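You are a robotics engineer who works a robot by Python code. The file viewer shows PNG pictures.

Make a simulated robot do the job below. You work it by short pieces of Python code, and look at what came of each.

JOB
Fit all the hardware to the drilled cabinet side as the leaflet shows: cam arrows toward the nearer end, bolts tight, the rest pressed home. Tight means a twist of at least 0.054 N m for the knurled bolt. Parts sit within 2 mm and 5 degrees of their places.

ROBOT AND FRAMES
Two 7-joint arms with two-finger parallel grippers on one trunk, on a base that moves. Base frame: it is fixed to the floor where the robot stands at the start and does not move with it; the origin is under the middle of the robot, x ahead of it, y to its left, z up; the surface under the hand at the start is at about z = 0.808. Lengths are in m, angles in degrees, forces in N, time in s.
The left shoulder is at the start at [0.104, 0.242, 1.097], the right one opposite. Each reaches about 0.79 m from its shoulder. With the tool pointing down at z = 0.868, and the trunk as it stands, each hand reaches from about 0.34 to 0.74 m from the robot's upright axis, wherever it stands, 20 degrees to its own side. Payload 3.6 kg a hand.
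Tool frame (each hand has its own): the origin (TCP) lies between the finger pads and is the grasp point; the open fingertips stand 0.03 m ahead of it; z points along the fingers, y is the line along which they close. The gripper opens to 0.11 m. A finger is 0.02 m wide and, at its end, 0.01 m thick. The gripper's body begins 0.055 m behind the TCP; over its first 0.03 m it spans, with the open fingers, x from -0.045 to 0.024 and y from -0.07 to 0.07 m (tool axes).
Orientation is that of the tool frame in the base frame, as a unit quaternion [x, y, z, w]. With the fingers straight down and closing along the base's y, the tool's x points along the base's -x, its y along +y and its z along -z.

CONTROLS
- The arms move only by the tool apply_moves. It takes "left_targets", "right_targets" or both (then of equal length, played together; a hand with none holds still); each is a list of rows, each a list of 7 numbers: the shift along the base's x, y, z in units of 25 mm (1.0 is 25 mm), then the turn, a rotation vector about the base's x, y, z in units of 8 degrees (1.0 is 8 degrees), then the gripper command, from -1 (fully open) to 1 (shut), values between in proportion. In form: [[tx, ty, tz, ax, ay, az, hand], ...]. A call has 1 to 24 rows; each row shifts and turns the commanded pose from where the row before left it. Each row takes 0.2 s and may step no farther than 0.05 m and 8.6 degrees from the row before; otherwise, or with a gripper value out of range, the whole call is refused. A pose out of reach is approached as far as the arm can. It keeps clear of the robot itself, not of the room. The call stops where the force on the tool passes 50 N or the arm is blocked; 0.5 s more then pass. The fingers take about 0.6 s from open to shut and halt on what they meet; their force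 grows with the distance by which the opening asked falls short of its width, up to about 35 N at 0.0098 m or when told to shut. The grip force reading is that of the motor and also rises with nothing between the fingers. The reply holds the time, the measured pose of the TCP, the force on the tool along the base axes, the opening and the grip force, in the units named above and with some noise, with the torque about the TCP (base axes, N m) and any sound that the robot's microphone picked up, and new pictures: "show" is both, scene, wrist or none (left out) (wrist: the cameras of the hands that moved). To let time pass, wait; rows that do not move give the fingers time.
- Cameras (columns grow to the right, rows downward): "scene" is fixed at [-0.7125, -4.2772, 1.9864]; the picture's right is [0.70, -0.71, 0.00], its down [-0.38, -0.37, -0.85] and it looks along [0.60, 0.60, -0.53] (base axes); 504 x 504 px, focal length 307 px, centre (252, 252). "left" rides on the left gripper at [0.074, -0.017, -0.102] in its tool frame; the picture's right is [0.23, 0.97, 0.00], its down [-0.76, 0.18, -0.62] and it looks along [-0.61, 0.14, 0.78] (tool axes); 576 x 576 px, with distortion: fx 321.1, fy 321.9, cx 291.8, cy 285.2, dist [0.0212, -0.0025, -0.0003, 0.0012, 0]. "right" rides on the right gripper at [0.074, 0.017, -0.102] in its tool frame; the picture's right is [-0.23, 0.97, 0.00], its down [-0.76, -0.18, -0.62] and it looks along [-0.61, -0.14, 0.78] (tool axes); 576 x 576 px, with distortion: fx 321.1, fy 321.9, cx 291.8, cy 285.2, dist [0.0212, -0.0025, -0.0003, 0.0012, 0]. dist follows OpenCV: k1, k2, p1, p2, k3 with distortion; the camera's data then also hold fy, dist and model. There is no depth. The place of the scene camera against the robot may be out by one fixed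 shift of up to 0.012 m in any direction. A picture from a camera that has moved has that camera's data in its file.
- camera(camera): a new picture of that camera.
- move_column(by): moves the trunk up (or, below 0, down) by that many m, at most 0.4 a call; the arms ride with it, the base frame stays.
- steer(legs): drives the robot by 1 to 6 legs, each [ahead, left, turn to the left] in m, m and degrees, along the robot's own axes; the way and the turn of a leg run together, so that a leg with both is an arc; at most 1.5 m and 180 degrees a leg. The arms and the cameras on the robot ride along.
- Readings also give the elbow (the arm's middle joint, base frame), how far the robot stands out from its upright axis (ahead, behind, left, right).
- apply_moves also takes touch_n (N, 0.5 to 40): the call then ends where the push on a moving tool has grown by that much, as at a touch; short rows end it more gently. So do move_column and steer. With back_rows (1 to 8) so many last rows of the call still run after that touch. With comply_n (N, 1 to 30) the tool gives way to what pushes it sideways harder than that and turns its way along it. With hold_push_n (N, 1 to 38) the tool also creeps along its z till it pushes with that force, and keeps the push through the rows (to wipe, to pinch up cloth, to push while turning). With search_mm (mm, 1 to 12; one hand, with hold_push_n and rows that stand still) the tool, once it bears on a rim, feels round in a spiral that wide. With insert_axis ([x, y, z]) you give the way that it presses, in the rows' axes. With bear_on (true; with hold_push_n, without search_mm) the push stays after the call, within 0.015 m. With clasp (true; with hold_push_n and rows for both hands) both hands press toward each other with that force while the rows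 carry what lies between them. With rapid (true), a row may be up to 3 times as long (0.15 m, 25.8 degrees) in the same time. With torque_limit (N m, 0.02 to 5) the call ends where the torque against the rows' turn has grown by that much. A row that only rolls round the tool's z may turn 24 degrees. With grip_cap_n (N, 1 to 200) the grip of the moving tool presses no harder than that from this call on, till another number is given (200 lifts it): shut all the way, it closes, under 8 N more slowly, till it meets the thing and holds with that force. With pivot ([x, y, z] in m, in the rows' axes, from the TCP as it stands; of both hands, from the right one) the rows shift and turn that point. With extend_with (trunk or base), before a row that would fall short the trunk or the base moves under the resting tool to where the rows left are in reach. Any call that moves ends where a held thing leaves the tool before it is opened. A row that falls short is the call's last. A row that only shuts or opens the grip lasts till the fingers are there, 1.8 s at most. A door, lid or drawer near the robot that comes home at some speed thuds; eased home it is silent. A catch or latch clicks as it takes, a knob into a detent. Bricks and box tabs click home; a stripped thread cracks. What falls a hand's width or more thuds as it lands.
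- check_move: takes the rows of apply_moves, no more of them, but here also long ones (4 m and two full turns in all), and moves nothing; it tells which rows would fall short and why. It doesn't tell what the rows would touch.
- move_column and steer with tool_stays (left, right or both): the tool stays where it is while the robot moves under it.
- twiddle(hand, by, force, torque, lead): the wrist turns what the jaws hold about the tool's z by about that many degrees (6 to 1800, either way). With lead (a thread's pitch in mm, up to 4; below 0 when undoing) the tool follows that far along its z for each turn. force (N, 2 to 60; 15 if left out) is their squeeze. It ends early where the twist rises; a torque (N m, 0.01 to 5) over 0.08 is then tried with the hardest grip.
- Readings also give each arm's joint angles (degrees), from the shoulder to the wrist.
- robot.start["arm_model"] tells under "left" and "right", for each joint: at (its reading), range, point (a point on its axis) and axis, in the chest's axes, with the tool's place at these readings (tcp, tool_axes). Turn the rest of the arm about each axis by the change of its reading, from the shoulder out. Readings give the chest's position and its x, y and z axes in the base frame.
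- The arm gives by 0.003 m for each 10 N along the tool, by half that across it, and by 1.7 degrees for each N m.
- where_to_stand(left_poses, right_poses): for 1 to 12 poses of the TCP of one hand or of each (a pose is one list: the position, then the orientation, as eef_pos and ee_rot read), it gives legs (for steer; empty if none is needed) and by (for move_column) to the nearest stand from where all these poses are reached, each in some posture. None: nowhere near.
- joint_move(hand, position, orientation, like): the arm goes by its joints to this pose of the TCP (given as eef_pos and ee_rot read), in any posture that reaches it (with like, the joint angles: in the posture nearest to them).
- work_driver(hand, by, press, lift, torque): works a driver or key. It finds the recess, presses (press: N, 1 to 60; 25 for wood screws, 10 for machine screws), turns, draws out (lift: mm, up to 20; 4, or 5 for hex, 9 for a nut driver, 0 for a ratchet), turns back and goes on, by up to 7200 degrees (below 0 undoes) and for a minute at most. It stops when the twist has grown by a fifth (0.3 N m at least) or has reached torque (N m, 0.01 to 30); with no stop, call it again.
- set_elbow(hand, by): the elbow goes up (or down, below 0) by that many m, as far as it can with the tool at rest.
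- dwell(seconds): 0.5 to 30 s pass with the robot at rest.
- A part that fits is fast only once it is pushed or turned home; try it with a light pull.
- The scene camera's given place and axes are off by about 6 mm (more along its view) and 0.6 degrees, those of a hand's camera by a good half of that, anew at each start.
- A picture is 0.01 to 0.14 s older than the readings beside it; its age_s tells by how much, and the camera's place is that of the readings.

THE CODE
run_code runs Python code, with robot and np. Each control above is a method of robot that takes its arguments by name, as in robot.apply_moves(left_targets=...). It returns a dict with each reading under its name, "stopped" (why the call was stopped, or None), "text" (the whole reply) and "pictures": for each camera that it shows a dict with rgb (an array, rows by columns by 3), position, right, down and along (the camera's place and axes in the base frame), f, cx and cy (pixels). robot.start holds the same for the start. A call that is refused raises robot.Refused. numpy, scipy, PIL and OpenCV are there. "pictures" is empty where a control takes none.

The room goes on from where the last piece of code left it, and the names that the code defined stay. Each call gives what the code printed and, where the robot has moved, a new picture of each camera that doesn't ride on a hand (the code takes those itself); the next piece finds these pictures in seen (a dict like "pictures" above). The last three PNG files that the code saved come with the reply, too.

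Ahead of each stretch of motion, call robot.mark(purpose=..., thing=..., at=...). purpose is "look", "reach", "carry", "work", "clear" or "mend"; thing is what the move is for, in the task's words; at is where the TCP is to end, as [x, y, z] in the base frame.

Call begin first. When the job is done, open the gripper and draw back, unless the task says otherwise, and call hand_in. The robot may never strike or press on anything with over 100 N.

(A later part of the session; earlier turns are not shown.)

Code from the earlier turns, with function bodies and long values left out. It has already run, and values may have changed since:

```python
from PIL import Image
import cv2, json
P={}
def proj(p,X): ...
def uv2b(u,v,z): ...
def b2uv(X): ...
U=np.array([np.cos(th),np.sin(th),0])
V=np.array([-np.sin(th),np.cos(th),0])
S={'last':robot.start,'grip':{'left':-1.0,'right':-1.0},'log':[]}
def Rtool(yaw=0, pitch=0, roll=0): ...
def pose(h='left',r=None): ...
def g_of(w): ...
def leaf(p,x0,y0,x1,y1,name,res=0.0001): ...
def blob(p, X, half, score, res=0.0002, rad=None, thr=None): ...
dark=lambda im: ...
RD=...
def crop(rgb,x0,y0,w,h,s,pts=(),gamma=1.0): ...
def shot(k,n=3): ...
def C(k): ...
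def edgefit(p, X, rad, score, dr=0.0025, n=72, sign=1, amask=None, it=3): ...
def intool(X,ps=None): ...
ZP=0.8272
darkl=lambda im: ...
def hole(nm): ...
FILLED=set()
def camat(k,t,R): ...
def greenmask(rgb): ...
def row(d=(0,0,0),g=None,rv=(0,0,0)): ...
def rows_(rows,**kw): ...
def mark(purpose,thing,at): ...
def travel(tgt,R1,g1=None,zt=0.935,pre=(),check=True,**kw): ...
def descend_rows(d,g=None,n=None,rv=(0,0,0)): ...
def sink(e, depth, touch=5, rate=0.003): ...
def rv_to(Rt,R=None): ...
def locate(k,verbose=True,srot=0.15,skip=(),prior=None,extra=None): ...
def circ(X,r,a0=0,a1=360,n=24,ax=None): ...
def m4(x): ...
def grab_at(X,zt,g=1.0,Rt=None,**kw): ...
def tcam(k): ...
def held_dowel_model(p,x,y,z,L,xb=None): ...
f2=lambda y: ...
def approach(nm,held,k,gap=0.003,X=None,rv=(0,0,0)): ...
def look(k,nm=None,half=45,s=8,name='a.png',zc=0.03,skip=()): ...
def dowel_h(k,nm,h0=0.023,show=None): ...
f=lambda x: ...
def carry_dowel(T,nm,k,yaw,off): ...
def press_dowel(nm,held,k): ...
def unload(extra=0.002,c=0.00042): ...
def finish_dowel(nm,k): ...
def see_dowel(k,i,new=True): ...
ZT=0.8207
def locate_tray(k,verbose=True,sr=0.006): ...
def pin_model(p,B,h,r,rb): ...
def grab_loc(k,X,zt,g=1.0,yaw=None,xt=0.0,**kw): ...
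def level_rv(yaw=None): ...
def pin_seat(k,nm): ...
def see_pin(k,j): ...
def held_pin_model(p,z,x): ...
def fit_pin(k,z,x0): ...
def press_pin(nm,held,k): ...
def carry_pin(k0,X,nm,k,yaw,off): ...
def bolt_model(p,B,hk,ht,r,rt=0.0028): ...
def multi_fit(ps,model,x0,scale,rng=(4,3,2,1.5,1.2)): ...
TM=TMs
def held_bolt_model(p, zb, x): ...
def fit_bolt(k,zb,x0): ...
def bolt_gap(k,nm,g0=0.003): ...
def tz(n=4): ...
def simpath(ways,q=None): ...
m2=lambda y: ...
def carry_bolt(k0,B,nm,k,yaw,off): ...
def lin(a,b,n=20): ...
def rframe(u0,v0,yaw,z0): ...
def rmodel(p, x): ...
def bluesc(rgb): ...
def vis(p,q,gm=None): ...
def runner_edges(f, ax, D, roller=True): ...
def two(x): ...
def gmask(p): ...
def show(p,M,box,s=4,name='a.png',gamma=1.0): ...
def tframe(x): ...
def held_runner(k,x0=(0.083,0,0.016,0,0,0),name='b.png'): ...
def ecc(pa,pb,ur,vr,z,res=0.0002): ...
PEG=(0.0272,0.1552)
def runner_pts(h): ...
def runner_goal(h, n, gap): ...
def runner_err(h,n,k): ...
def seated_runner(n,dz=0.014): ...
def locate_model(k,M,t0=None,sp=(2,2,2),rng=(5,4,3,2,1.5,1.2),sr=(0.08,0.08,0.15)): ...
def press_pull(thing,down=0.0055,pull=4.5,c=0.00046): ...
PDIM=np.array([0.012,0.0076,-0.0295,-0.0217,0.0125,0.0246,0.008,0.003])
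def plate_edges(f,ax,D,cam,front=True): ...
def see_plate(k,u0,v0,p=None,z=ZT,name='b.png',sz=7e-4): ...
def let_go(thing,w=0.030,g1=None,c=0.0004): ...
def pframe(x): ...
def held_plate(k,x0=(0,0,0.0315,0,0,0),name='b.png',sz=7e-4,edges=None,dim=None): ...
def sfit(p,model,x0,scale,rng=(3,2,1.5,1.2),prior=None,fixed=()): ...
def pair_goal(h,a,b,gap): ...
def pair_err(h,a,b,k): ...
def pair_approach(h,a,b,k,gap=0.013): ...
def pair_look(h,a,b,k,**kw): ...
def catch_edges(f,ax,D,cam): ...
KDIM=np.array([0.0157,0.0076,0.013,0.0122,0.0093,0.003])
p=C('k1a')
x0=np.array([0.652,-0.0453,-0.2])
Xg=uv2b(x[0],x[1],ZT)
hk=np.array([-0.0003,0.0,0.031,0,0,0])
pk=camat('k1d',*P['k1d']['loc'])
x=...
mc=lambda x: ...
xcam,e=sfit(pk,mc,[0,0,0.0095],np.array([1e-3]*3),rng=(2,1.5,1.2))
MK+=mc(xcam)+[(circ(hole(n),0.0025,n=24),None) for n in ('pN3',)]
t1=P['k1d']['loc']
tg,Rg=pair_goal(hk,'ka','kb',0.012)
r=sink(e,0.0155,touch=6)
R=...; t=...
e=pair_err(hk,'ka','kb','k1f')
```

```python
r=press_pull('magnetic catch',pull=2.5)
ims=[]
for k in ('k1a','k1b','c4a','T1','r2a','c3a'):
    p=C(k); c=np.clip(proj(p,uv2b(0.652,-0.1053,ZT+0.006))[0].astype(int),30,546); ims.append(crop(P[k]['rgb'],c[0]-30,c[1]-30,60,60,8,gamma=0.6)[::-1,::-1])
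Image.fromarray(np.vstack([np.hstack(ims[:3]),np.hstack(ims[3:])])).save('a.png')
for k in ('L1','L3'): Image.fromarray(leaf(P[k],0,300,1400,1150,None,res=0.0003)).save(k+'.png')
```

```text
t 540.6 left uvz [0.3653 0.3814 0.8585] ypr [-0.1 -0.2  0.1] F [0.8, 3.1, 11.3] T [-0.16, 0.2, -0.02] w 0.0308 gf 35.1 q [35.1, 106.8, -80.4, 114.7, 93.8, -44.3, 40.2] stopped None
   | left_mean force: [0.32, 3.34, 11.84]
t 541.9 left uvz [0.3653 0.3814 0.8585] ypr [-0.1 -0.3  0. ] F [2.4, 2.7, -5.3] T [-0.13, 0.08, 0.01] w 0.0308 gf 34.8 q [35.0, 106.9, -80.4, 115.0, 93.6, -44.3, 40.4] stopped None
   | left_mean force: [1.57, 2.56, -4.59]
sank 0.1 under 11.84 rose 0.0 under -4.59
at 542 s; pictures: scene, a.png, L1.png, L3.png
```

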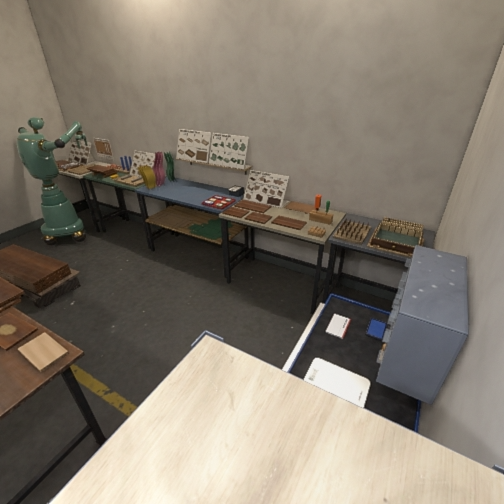

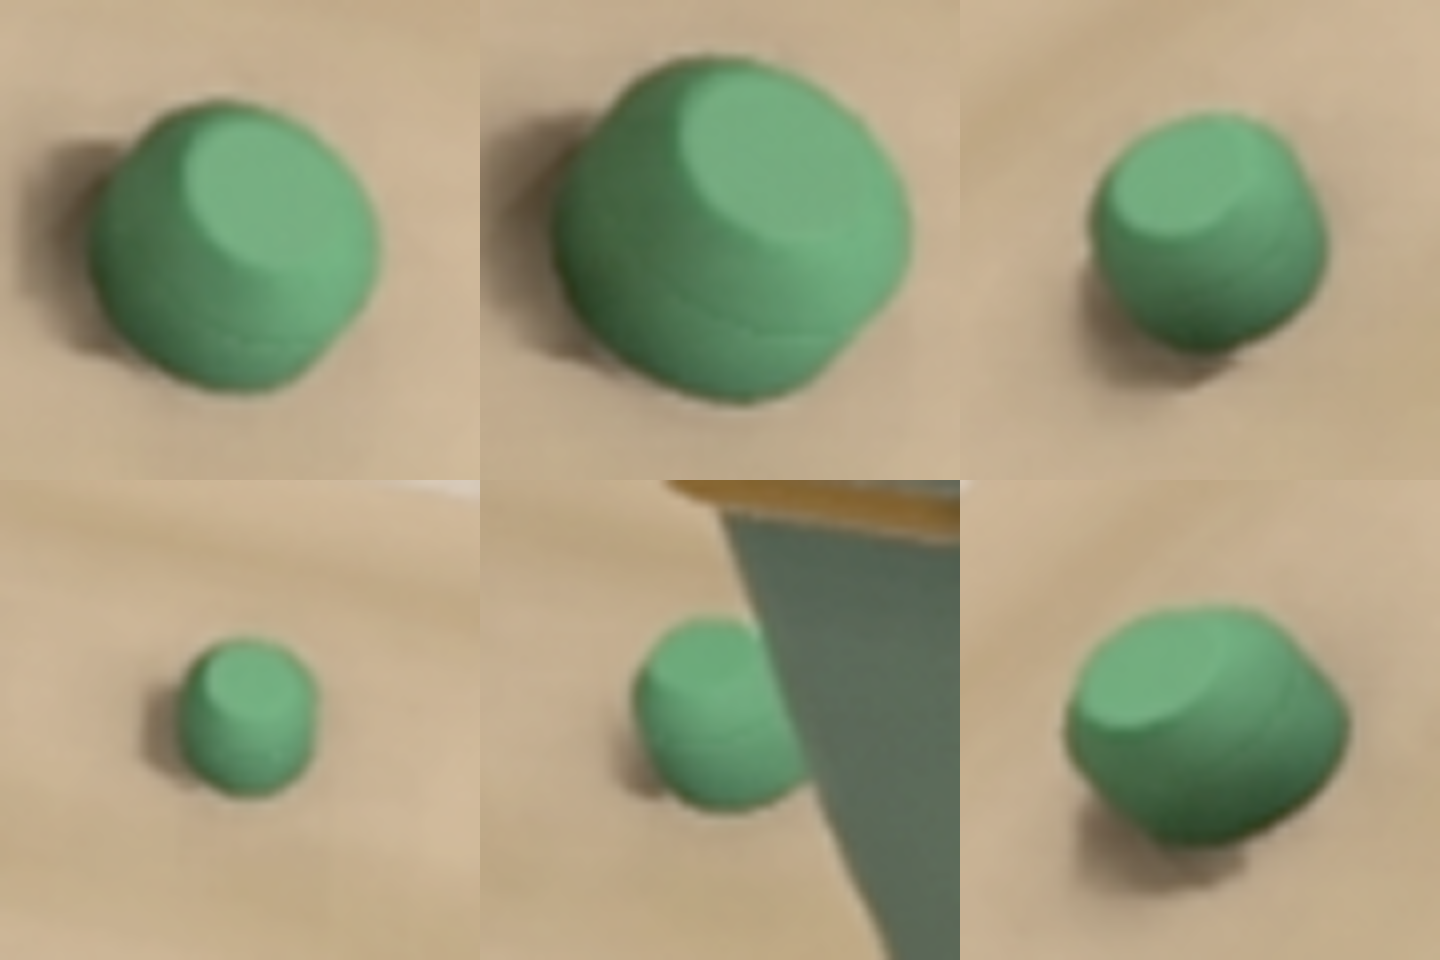

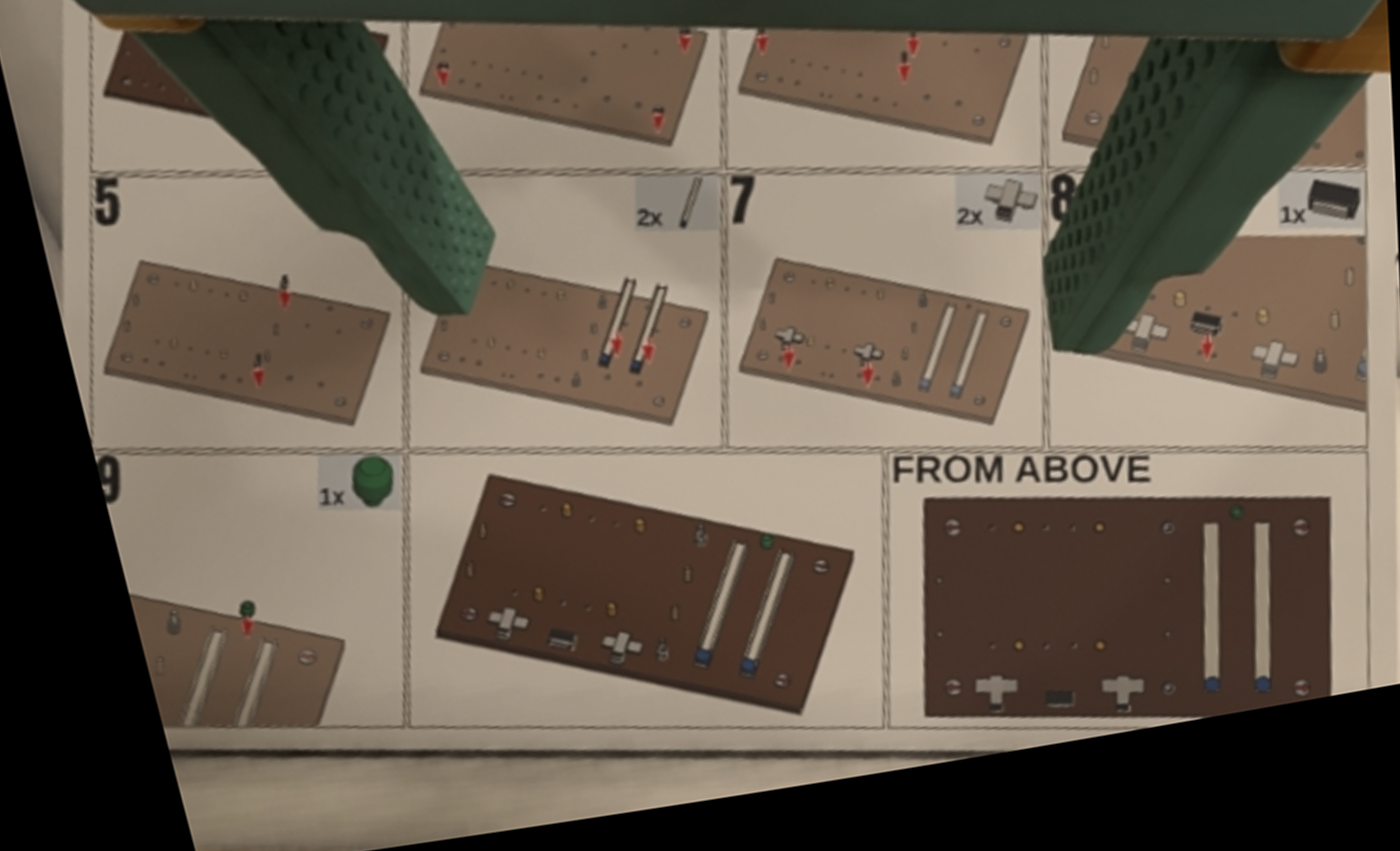

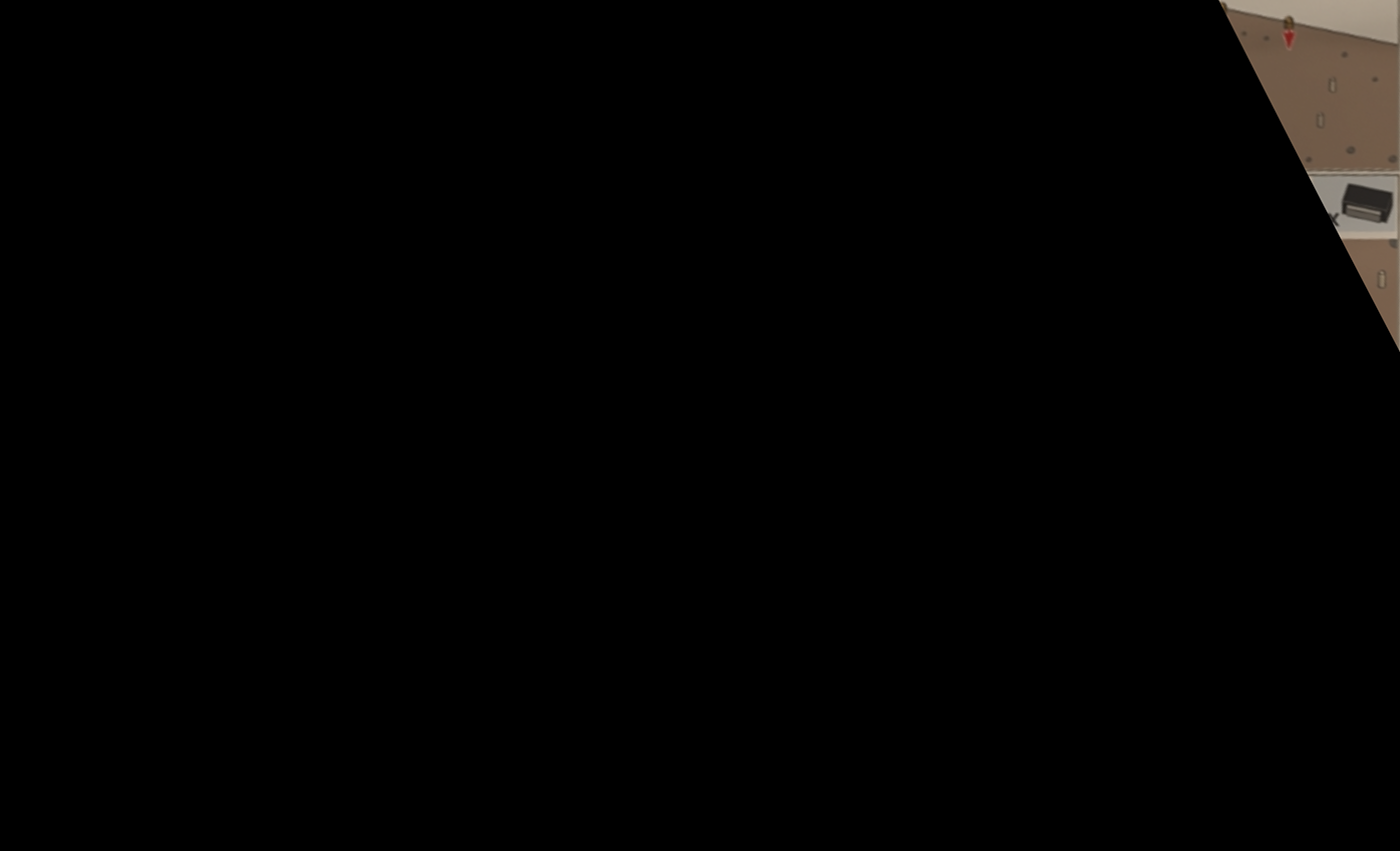

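```python
rgb=P['k1b']['rgb']; c=proj(C('k1b'),uv2b(0.652,-0.1053,ZT+0.006))[0].astype(int)
print([rgb[c[1]+dy,c[0]+dx].round().tolist() for dy,dx in ((0,0),(-10,0),(0,15),(10,0),(-12,10))],[rgb[y,x].round().tolist() for y,x in ((250,240),(280,215),(260,345),(280,360),(270,325))])
def gmask(p):
    rgb=p['rgb'].astype(float); m=greenmask(p['rgb'])&(rgb[...,2]<rgb[...,1]+8)
    sat=cv2.dilate(cv2.morphologyEx(((rgb[...,1]>1.85*rgb[...,0]+3)&(rgb[...,2]<rgb[...,1])).astype(np.uint8),cv2.MORPH_OPEN,np.ones((5,5))),np.ones((5,5))).astype(bool)
    return cv2.dilate(cv2.morphologyEx((m&~sat).astype(np.uint8),cv2.MORPH_OPEN,np.ones((5,5))),np.ones((5,5))).astype(bool)
def bump_edges(X,ez,D,cam):
    # X: middle of the underside; D: radius, cylinder height, top radius, top height
    r_,hc,rt,H=D; d=cam-X; d=d-ez*np.dot(d,ez); a=d/np.linalg.norm(d); b=np.cross(ez,a); ax=(a,b)
    return [(circ(X+ez*0.0002,r_,-75,75,22,ax),None),(circ(X+ez*H,rt,-110,110,22,ax),None),
            (lin(X+b*r_+ez*0.001,X+b*r_+ez*hc,6),None),(lin(X-b*r_+ez*0.001,X-b*r_+ez*hc,6),None)]
ims=[]
for k in ('k1a','k1b','c4a','c3a'):
    p=C(k); x0=np.array([0.652,-0.1053,0.0077,0.006,0.0048,0.0125]); m=lambda x:bump_edges(uv2b(x[0],x[1],ZT),np.array([0,0,1.]),x[2:],p['position'])
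    x,e=sfit(p,m,x0,[1e-3]*6,rng=(4,3,2,1.5,1.2),prior=(x0,np.r_[3e-3,3e-3,1e-3,1e-4,1e-3,2e-3])); print(k,np.round(x*1e3,1).tolist(),round(e,2))
    c=proj(p,uv2b(x[0],x[1],ZT+0.005))[0].astype(int); c=np.clip(c,30,546); ims.append(show(p,m(x),(c[0]-30,c[1]-30,c[0]+30,c[1]+30),9,None,gamma=0.6))
Image.fromarray(np.vstack([np.hstack(ims[:2]),np.hstack(ims[2:])])).save('a.png')
```

```text
[[39, 80, 45], [36, 77, 42], [25, 46, 22], [70, 132, 80], [22, 44, 22]] [[48, 59, 42], [55, 70, 53], [52, 64, 48], [55, 69, 53], [42, 51, 38]]
k1a [651.6, -105.4, 7.9, 6.0, 5.2, 13.4] 0.1
k1b [653.3, -106.5, 7.9, 6.0, 4.8, 12.9] 0.09
c4a [653.0, -105.7, 9.0, 6.0, 5.3, 12.5] 0.23
c3a [651.2, -105.5, 7.6, 6.0, 5.4, 13.5] 0.1
at 542 s; pictures: a.png
```

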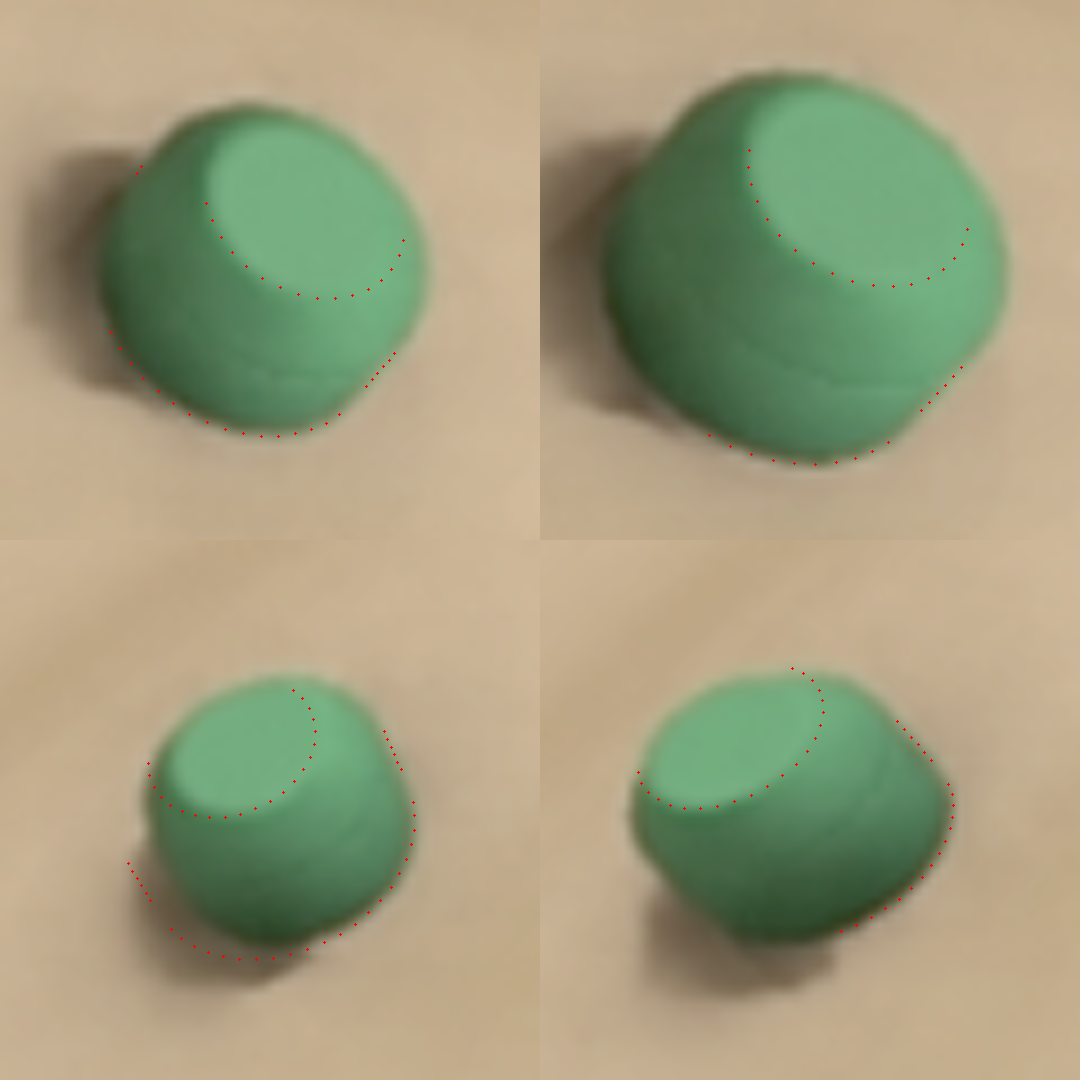

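```python
t,R=pose(); tgt=uv2b(0.651,-0.1055,0.880)
ck=robot.check_move(left_targets=[row((0,0,0.07)),row(uv2b(0.5,0.14,0.93)-t-[0,0,0.07]),row(tgt-uv2b(0.5,0.14,0.93)),row(U*0.003+[0,0,-0.033])]); print(ck['text']); assert ck['text'].startswith('every')
let_go('magnetic catch',w=0.042)
mark('reach','bumper',tgt)
r=travel(tgt,Rtool(-0.2),g_of(0.030),zt=0.925); print(r['left_elbow'])
shot('u1a'); Image.fromarray(P['u1a']['rgb'].astype(np.uint8)[::-1,::-1]).resize((1152,1152),Image.LANCZOS).save('a.png')
_gmask=gmask
def gmask(p): return p['gm'] if 'gm' in p else _gmask(p)
def chroma_pic(p):
    q=dict(p); f=p['rgb'].astype(np.float32); c=np.clip(128+300*(f[...,1]-f[...,0])/(f[...,1]+f[...,0]+10),0,255); q['rgb']=np.dstack([c]*3); q['gm']=np.zeros(c.shape,bool); return q
def bump_sil(X,ez,D,cam):
    r_,hc,rt,H=D; d=cam-X; d=d-ez*np.dot(d,ez); a=d/np.linalg.norm(d); b=np.cross(ez,a); ax=(a,b)
    return [(circ(X+ez*0.0002,r_,-80,80,26,ax),None),(circ(X+ez*H,rt,140,220,10,ax),None),(lin(X+b*r_+ez*0.001,X+b*r_+ez*hc,6),None),(lin(X-b*r_+ez*0.001,X-b*r_+ez*hc,6),None)]
p=C('u1a'); x0=np.array([0.652,-0.1053,0.0077,0.006,0.0048,0.013]); m=lambda x:bump_sil(uv2b(x[0],x[1],ZT),np.array([0,0,1.]),x[2:],p['position'])
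xb_,e=sfit(chroma_pic(p),m,x0,[1e-3]*6,rng=(4,3,2,1.5,1.2),fixed=(3,4)); print(np.round(xb_*1e3,2).tolist(),round(e,2))
c=proj(p,uv2b(xb_[0],xb_[1],ZT+0.005))[0].astype(int); show(p,m(xb_),(c[0]-40,c[1]-40,c[0]+40,c[1]+40),10,'b.png',gamma=0.6)
for X0,rad in ((uv2b(0.652,-0.037,ZT),0.003),(uv2b(0.652,-0.053,ZT),0.003),(uv2b(0.597,-0.0912,ZT),0.0045),(uv2b(0.646,-0.1655,ZT),0.0035)):
    try:
        c0,rb,*_=blob(p,X0,0.007,dark,rad=rad); c,rr_,e=edgefit(p,c0,rb,darkl,dr=0.0012); print('tray hole',np.round(b2uv(c),4),round(rr_,4),round(e,2))
    except Exception as ex: print(ex)
```

```text
every row is in reach
t 543.5 left uvz [0.3648 0.3796 0.8784] ypr [0.  0.2 0.4] F [0.5, -0.2, -0.5] T [0.02, -0.01, -0.01] w 0.0419 gf 0.1 q [35.3, 110.0, -78.7, 117.4, 95.5, -45.6, 40.2] stopped None
t 547.6 left uvz [ 0.6491 -0.1062  0.8784] ypr [-0.4 -0.2 -0.3] F [-0.5, -0.1, -0.5] T [-0.02, 0.01, 0.01] w 0.0301 gf 0.1 q [71.6, 7.6, -60.2, 40.9, 87.9, -105.0, 75.8] stopped None
[0.3893, 0.1856, 1.1041]
[651.21, -107.32, 7.76, 6.0, 4.8, 13.48] 0.08
tray hole [ 0.6513 -0.0396  0.8207] 0.0028 0.05
tray hole [ 0.6513 -0.0555  0.8207] 0.0028 0.05
tray hole [ 0.5962 -0.0932  0.8207] 0.0045 0.01
tray hole [ 0.645  -0.1673  0.8207] 0.0034 0.04
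at 548 s; pictures: scene, a.png, b.png
```

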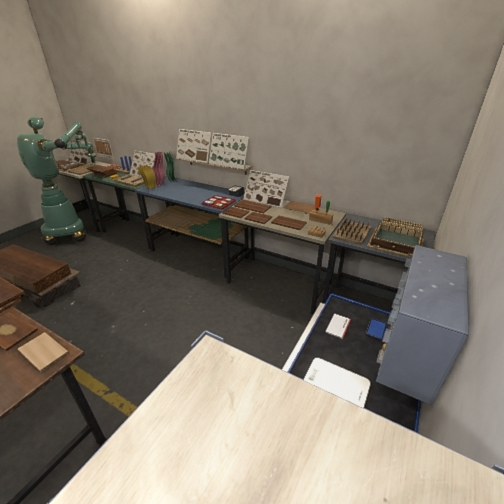

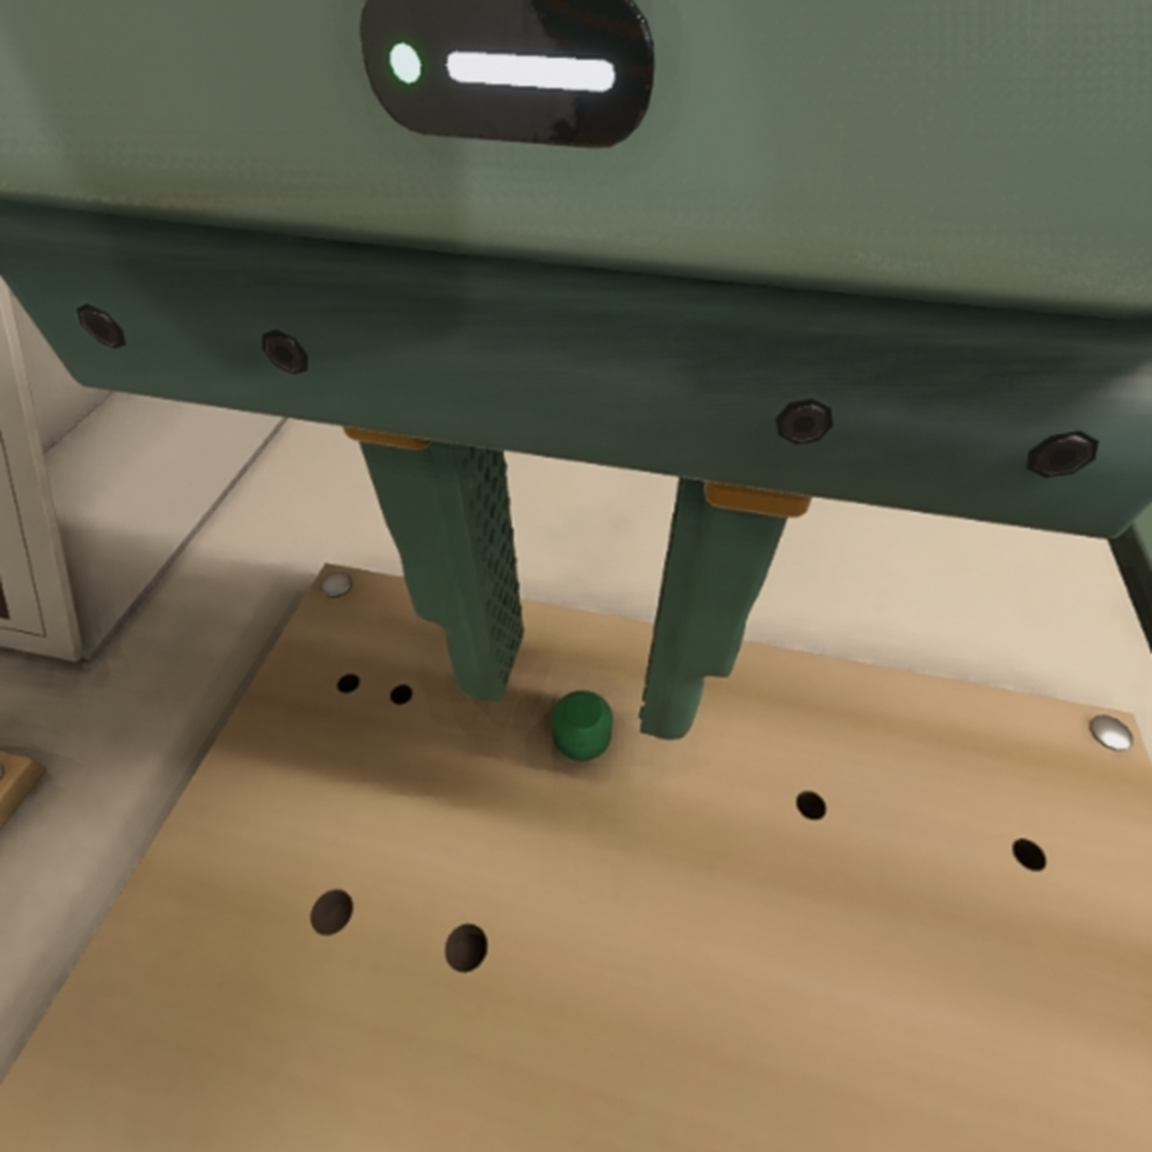

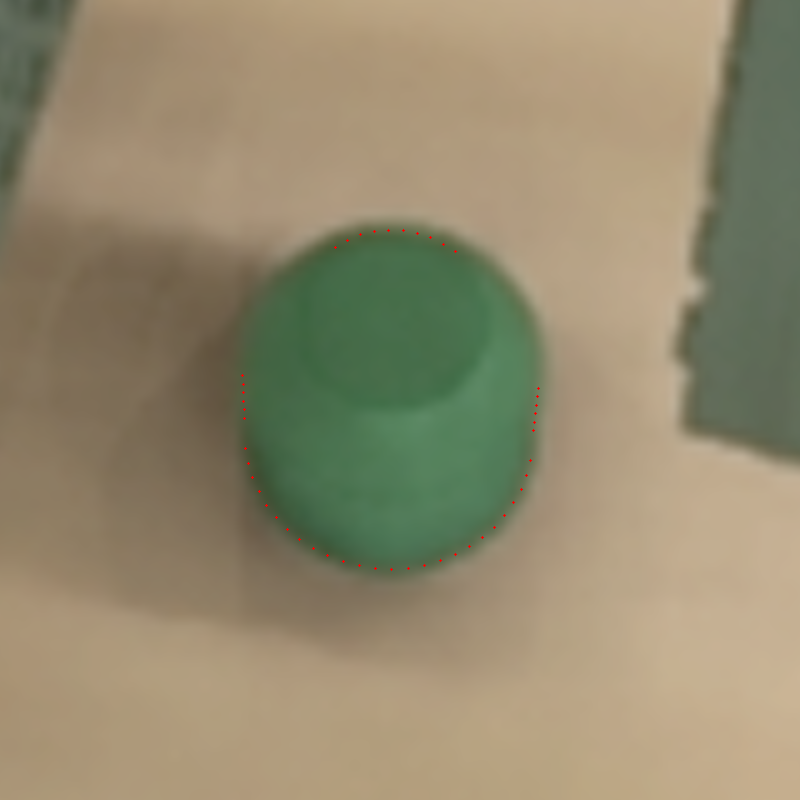

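```python
Xg=uv2b(0.6513,-0.1074,ZT-0.0002); mark('reach','bumper',Xg+[0,0,0.029])
TM0=dict(TM); TM.clear()
TM.update({'tka':(uv2b(0.6513,-0.0396,ZT),0.0028),'tkb':(uv2b(0.6513,-0.0555,ZT),0.0028),'thb':(uv2b(0.5962,-0.0932,ZT),0.0045),'tha':(uv2b(0.5963,-0.0613,ZT),0.0045),'tr1':(uv2b(0.6450,-0.1673,ZT),0.0034)})
r=grab_at(Xg,0.029,Rt=Rtool(-0.25))
shot('u1b'); t,R=locate_tray('u1b'); hb_=intool(uv2b(0.6512,-0.1074,ZT),(t,R)); print('tray seat in tool',np.round(hb_*1e3,2))
BDIM=np.array([0.00776,0.006,0.0048,0.0135])
def held_bump(k,x0,name='b.png',sz=3e-4):
    p=tcam(k); ez=np.array([0,0,-1.]); x0=np.array(x0,float)
    m=lambda x:[(circ(x+ez*0.0002,BDIM[0],-55,55,22,(np.array([1,0,0.]),np.array([0,1,0.]))),None),(circ(x+ez*BDIM[3],BDIM[2],140,220,10,(np.array([1,0,0.]),np.array([0,1,0.]))),None)]
    x,e=sfit(chroma_pic(p),m,x0,[1e-3]*3,rng=(4,3,2,1.5,1.2),prior=(x0,np.array([2e-3,3e-4,sz]))); print('held bumper',np.round(x*1e3,2).tolist(),round(e,2))
    q=dict(p); q['gm']=np.zeros((576,576),bool); show(q,m(x),(240,165,340,265),9,name,gamma=0.6); return x
hu=held_bump('u1b',[hb_[0],-0.00015,hb_[2]])
```

```text
t 549.3 left uvz [ 0.6533 -0.1051  0.8499] ypr [-0.3  0.3 -0.2] F [1.0, -0.7, -0.4] T [-0.02, 0.01, -0.03] w 0.0144 gf 35.4 q [71.1, 4.2, -60.8, 32.4, 83.9, -97.8, 69.1] stopped None
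   | left_mean force: [-0.01, -0.18, -0.23]
tray u1b dpos [-1.22 -1.4  -0.45] drot [ 0.01  0.08 -0.09] ['tka', 'tkb', 'thb', 'tha', 'tr1'] rms 0.08
tray seat in tool [ 0.97 -0.83 28.75]
held bumper [0.51, -0.09, 28.7] 0.1
at 549 s; pictures: scene, b.png
```

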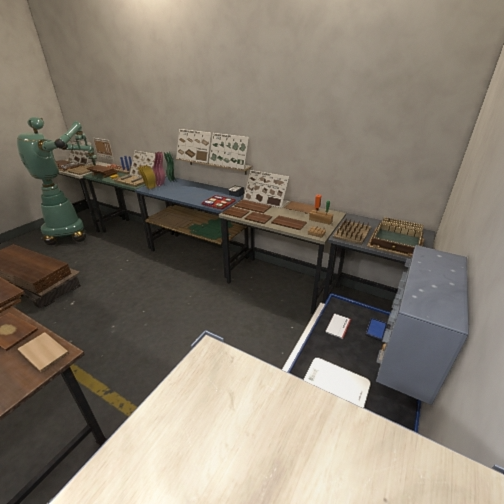

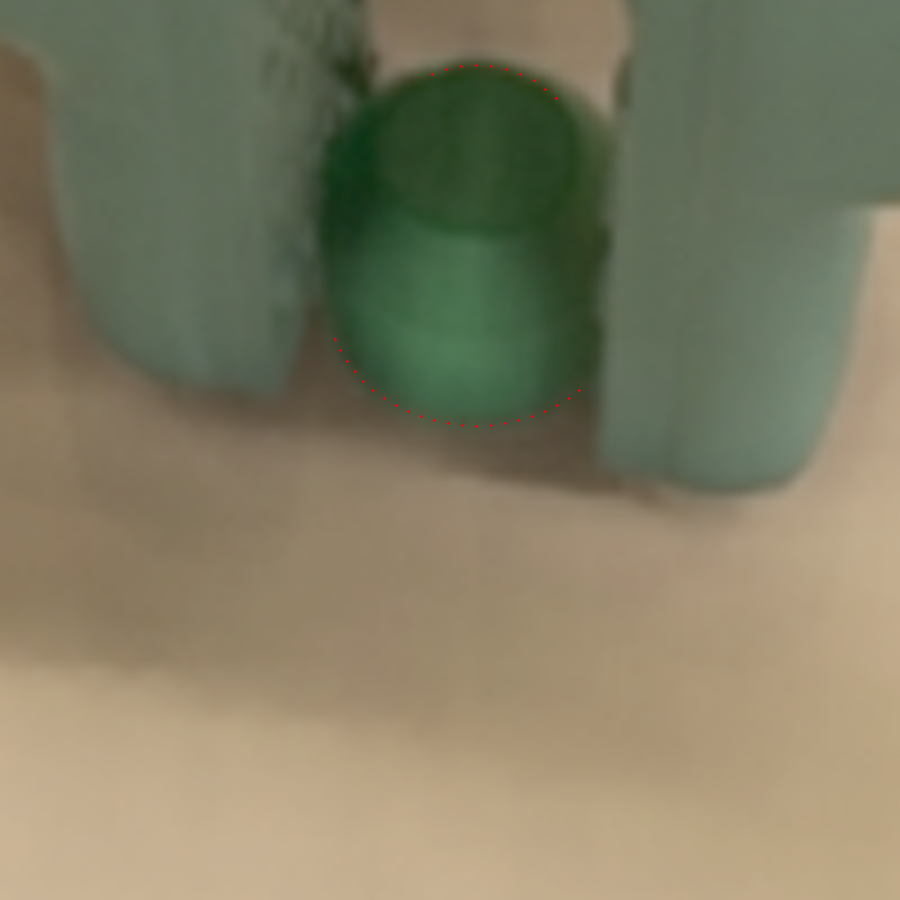

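```python
hu=np.array([0.00055,-0.00012,0.0288]); Rg=Rtool(0)
tg=hole('bump')+[0,0,0.032]-Rg.apply(hu)
mark('carry','bumper',tg-[0,0,0.032])
r=travel(tg-U*0.0015-V*0.0025,Rtool(-0.2),zt=0.915,pre=[row((0,0,z_)) for z_ in (0.002,0.004,0.007)]); print(r['left_elbow'])
shot('u1d'); S['k']='u1d'; Image.fromarray(P['u1d']['rgb'].astype(np.uint8)[::-1,::-1]).resize((1152,1152),Image.LANCZOS).save('a.png')
hh=held_bump('u1d',hu)
def far_ends(n):
    a=b2uv(hole(n+'N')); f,(e1,e2)=rframe(a[0]-PEG[0],a[1],0,ZP+0.014)
    return [(lin(f(0.191,s_*0.0068,0),f(0.191,s_*0.0082,0),6),-e1) for s_ in (1,-1)]
mc=lambda x:[(circ(hole('cFR')+U*x[0]+V*x[1]+[0,0,0.0015],x[2],n=40),None)]
MU=seated_runner('r1')[1:]+seated_runner('r2')[1:]+far_ends('r1')+far_ends('r2')+mc([0.0005,-0.0005,0.00964])
t,R=locate_model('u1d',MU+[(circ(hole('bump'),0.00405,n=40),None)],sp=(2,2,1),sr=(0.05,0.05,0.15)); print('to go',np.round(b2uv(hole('bump')-(t+R.apply(hu)))*1e3,2))
show(camat('u1d',t,R),MU+[(circ(hole('bump'),0.00405,n=40),None)],(60,0,480,300),3,'c.png');
```

```text
t 552.6 left uvz [0.5851 0.1675 0.8879] ypr [-0.1 -0.2  0.3] F [0.4, 0.2, -1.0] T [-0.01, 0.01, 0.01] w 0.0144 gf 35.2 q [50.0, 55.8, -49.2, 89.5, 100.9, -109.0, 75.3] stopped None
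[0.246, 0.4152, 1.0938]
held bumper [0.38, -0.05, 28.98] 0.2
model locate u1d dpos [2.71 4.55 1.53] drot [0.08 0.01 0.36] e 0.1
to go [ -0.28  -0.15 -33.44]
at 553 s; pictures: scene, a.png, b.png, c.png
```

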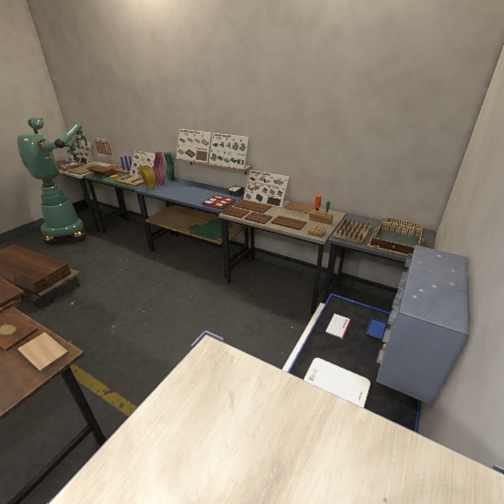

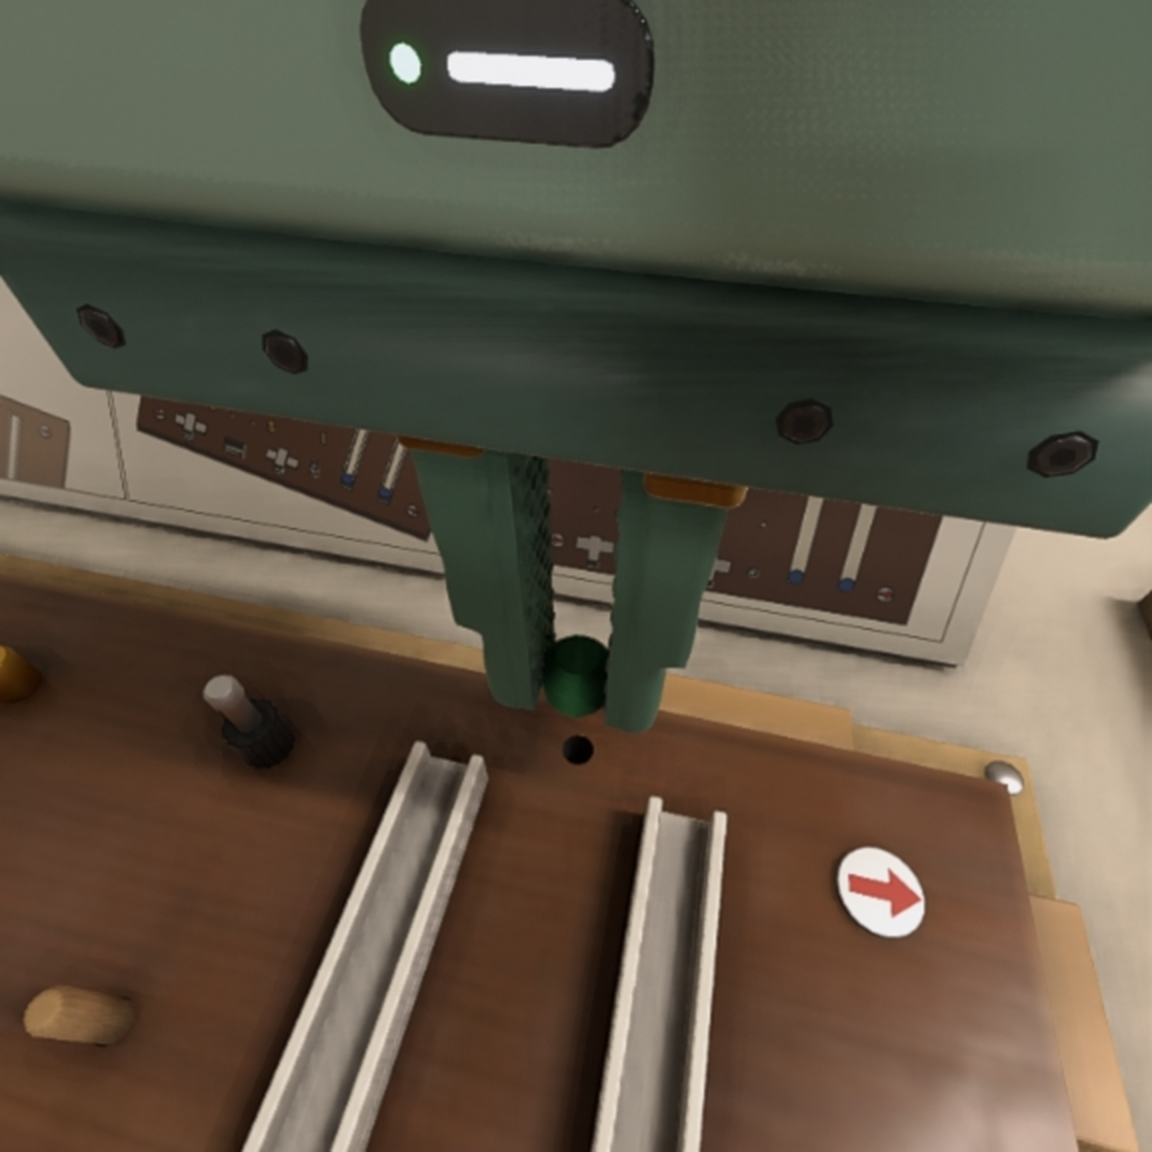

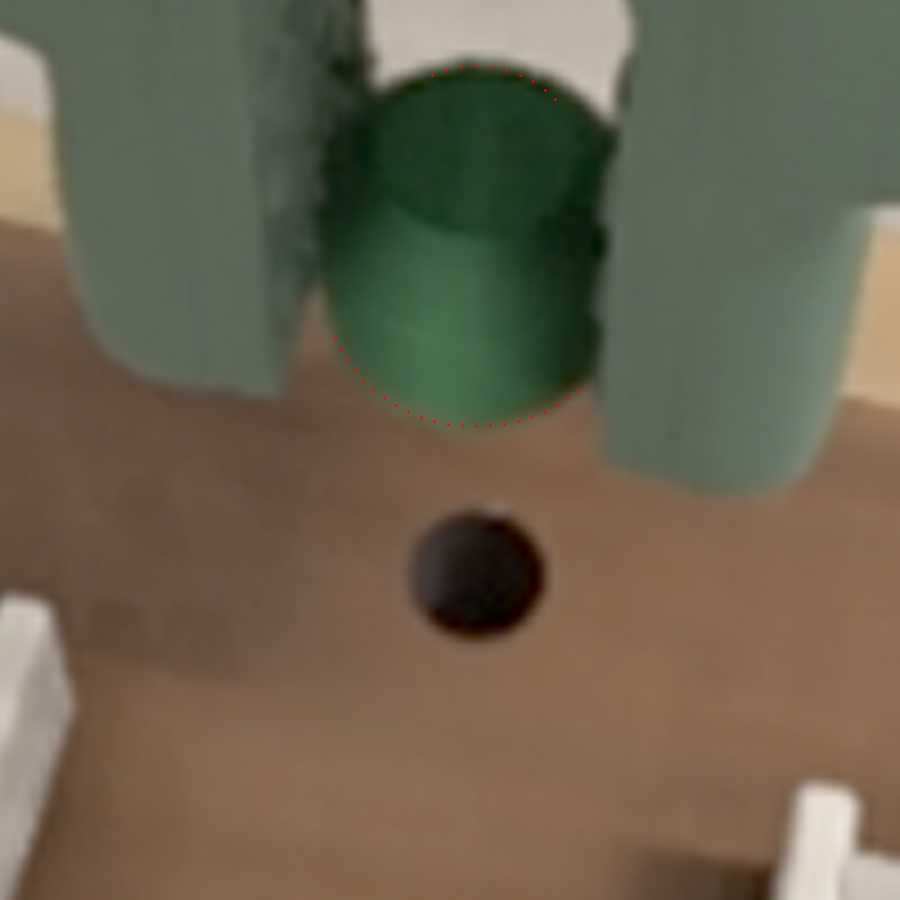

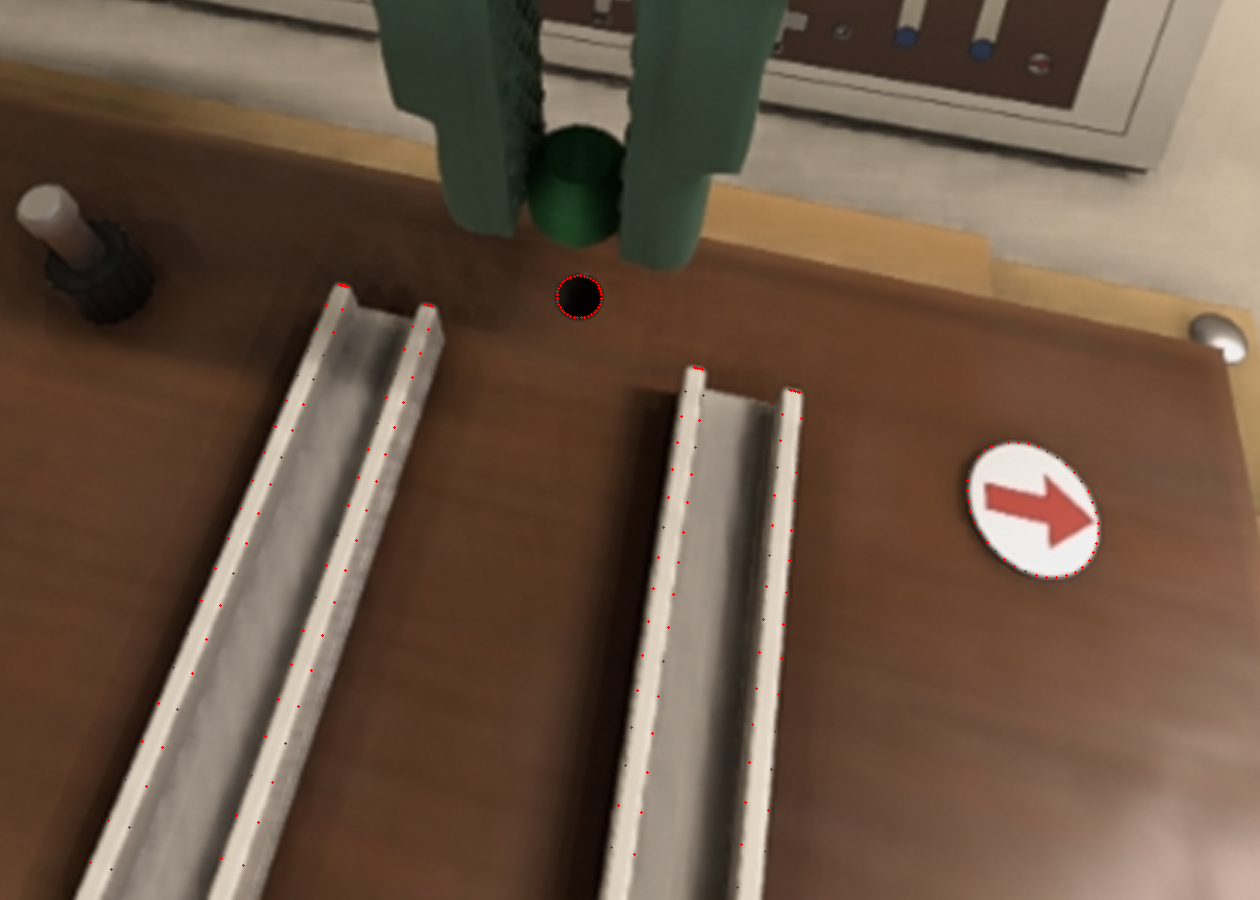

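```python
p=camat('u1d',t,R); cb,rr_,e=edgefit(p,hole('bump'),0.004,darkl,dr=0.0012); print('hole offset',np.round(b2uv(cb-hole('bump'))*1e3,2),rr_,e)
hu=np.array([0.0005,-0.0001,0.0288]); Rg=Rtool(0); tg=cb+[0,0,0.013]-Rg.apply(hu)
rows_(descend_rows(tg-t,rv=rv_to(Rg,R))); shot('u1e'); S['k']='u1e'
t,R=locate_model('u1e',MU,t0=t+RD['u1e'][0]-RD['u1d'][0],sp=(1,1,0.7),sr=(0.05,0.05,0.15),rng=(4,3,2,1.5,1.2)); e=cb-(t+R.apply(hu)); print('to go',np.round(b2uv(e)*1e3,2))
show(camat('u1e',t,R),MU+[(circ(cb,0.00405,n=40),None)],(60,0,480,300),3,'c.png');
assert np.linalg.norm(e[:2])<0.0015
r=sink(e,-e[2]+0.003,touch=6)
shot('u1f'); t,R=locate_model('u1f',MU,t0=t+RD['u1f'][0]-RD['u1e'][0],sp=(1,1,0.7),sr=(0.05,0.05,0.15),rng=(4,3,2,1.5,1.2)); S['k']='u1f'
hh=held_bump('u1f',hu); print('to go',np.round(b2uv(cb-(t+R.apply(hh)))*1e3,2))
```

```text
hole offset [-0.02  0.08  0.  ] 0.004006766955119918 0.046367920954221764
t 553.6 left uvz [0.5854 0.1689 0.8668] ypr [-0.9 -0.  -0.2] F [-0.8, 0.5, -0.6] T [0.01, -0.01, 0.03] w 0.0144 gf 35.1 q [47.8, 54.7, -48.9, 87.6, 97.7, -105.3, 71.6] stopped None
model locate u1e dpos [2.66 3.89 1.53] drot [0.1  0.04 0.38] e 0.11
to go [ -0.75  -0.55 -12.33]
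t 556.0 left uvz [0.5842 0.1687 0.8555] ypr [-0.9 -0.  -0.2] F [-0.3, -0.4, 1.5] T [0.02, 0.01, -0.01] w 0.0144 gf 35.3 q [46.7, 53.9, -49.0, 86.5, 95.9, -103.5, 70.4] stopped stopped in row 7 (left hand): the force on the tool changed by as much as was asked; the commanded pose now lies on the row's line, as far along as the tool got
   | heard: snap | stopped in row 7 (left hand): the force on the tool changed by as much as was asked; the commanded pose now lies on the row's line, as far along as the tool got
model locate u1f dpos [3.02 3.43 0.07] drot [0.16 0.05 0.4 ] e 0.12
held bumper [0.52, -0.27, 28.6] 0.16
to go [0.11 0.24 0.22]
at 556 s; pictures: scene, c.png, b.png
```

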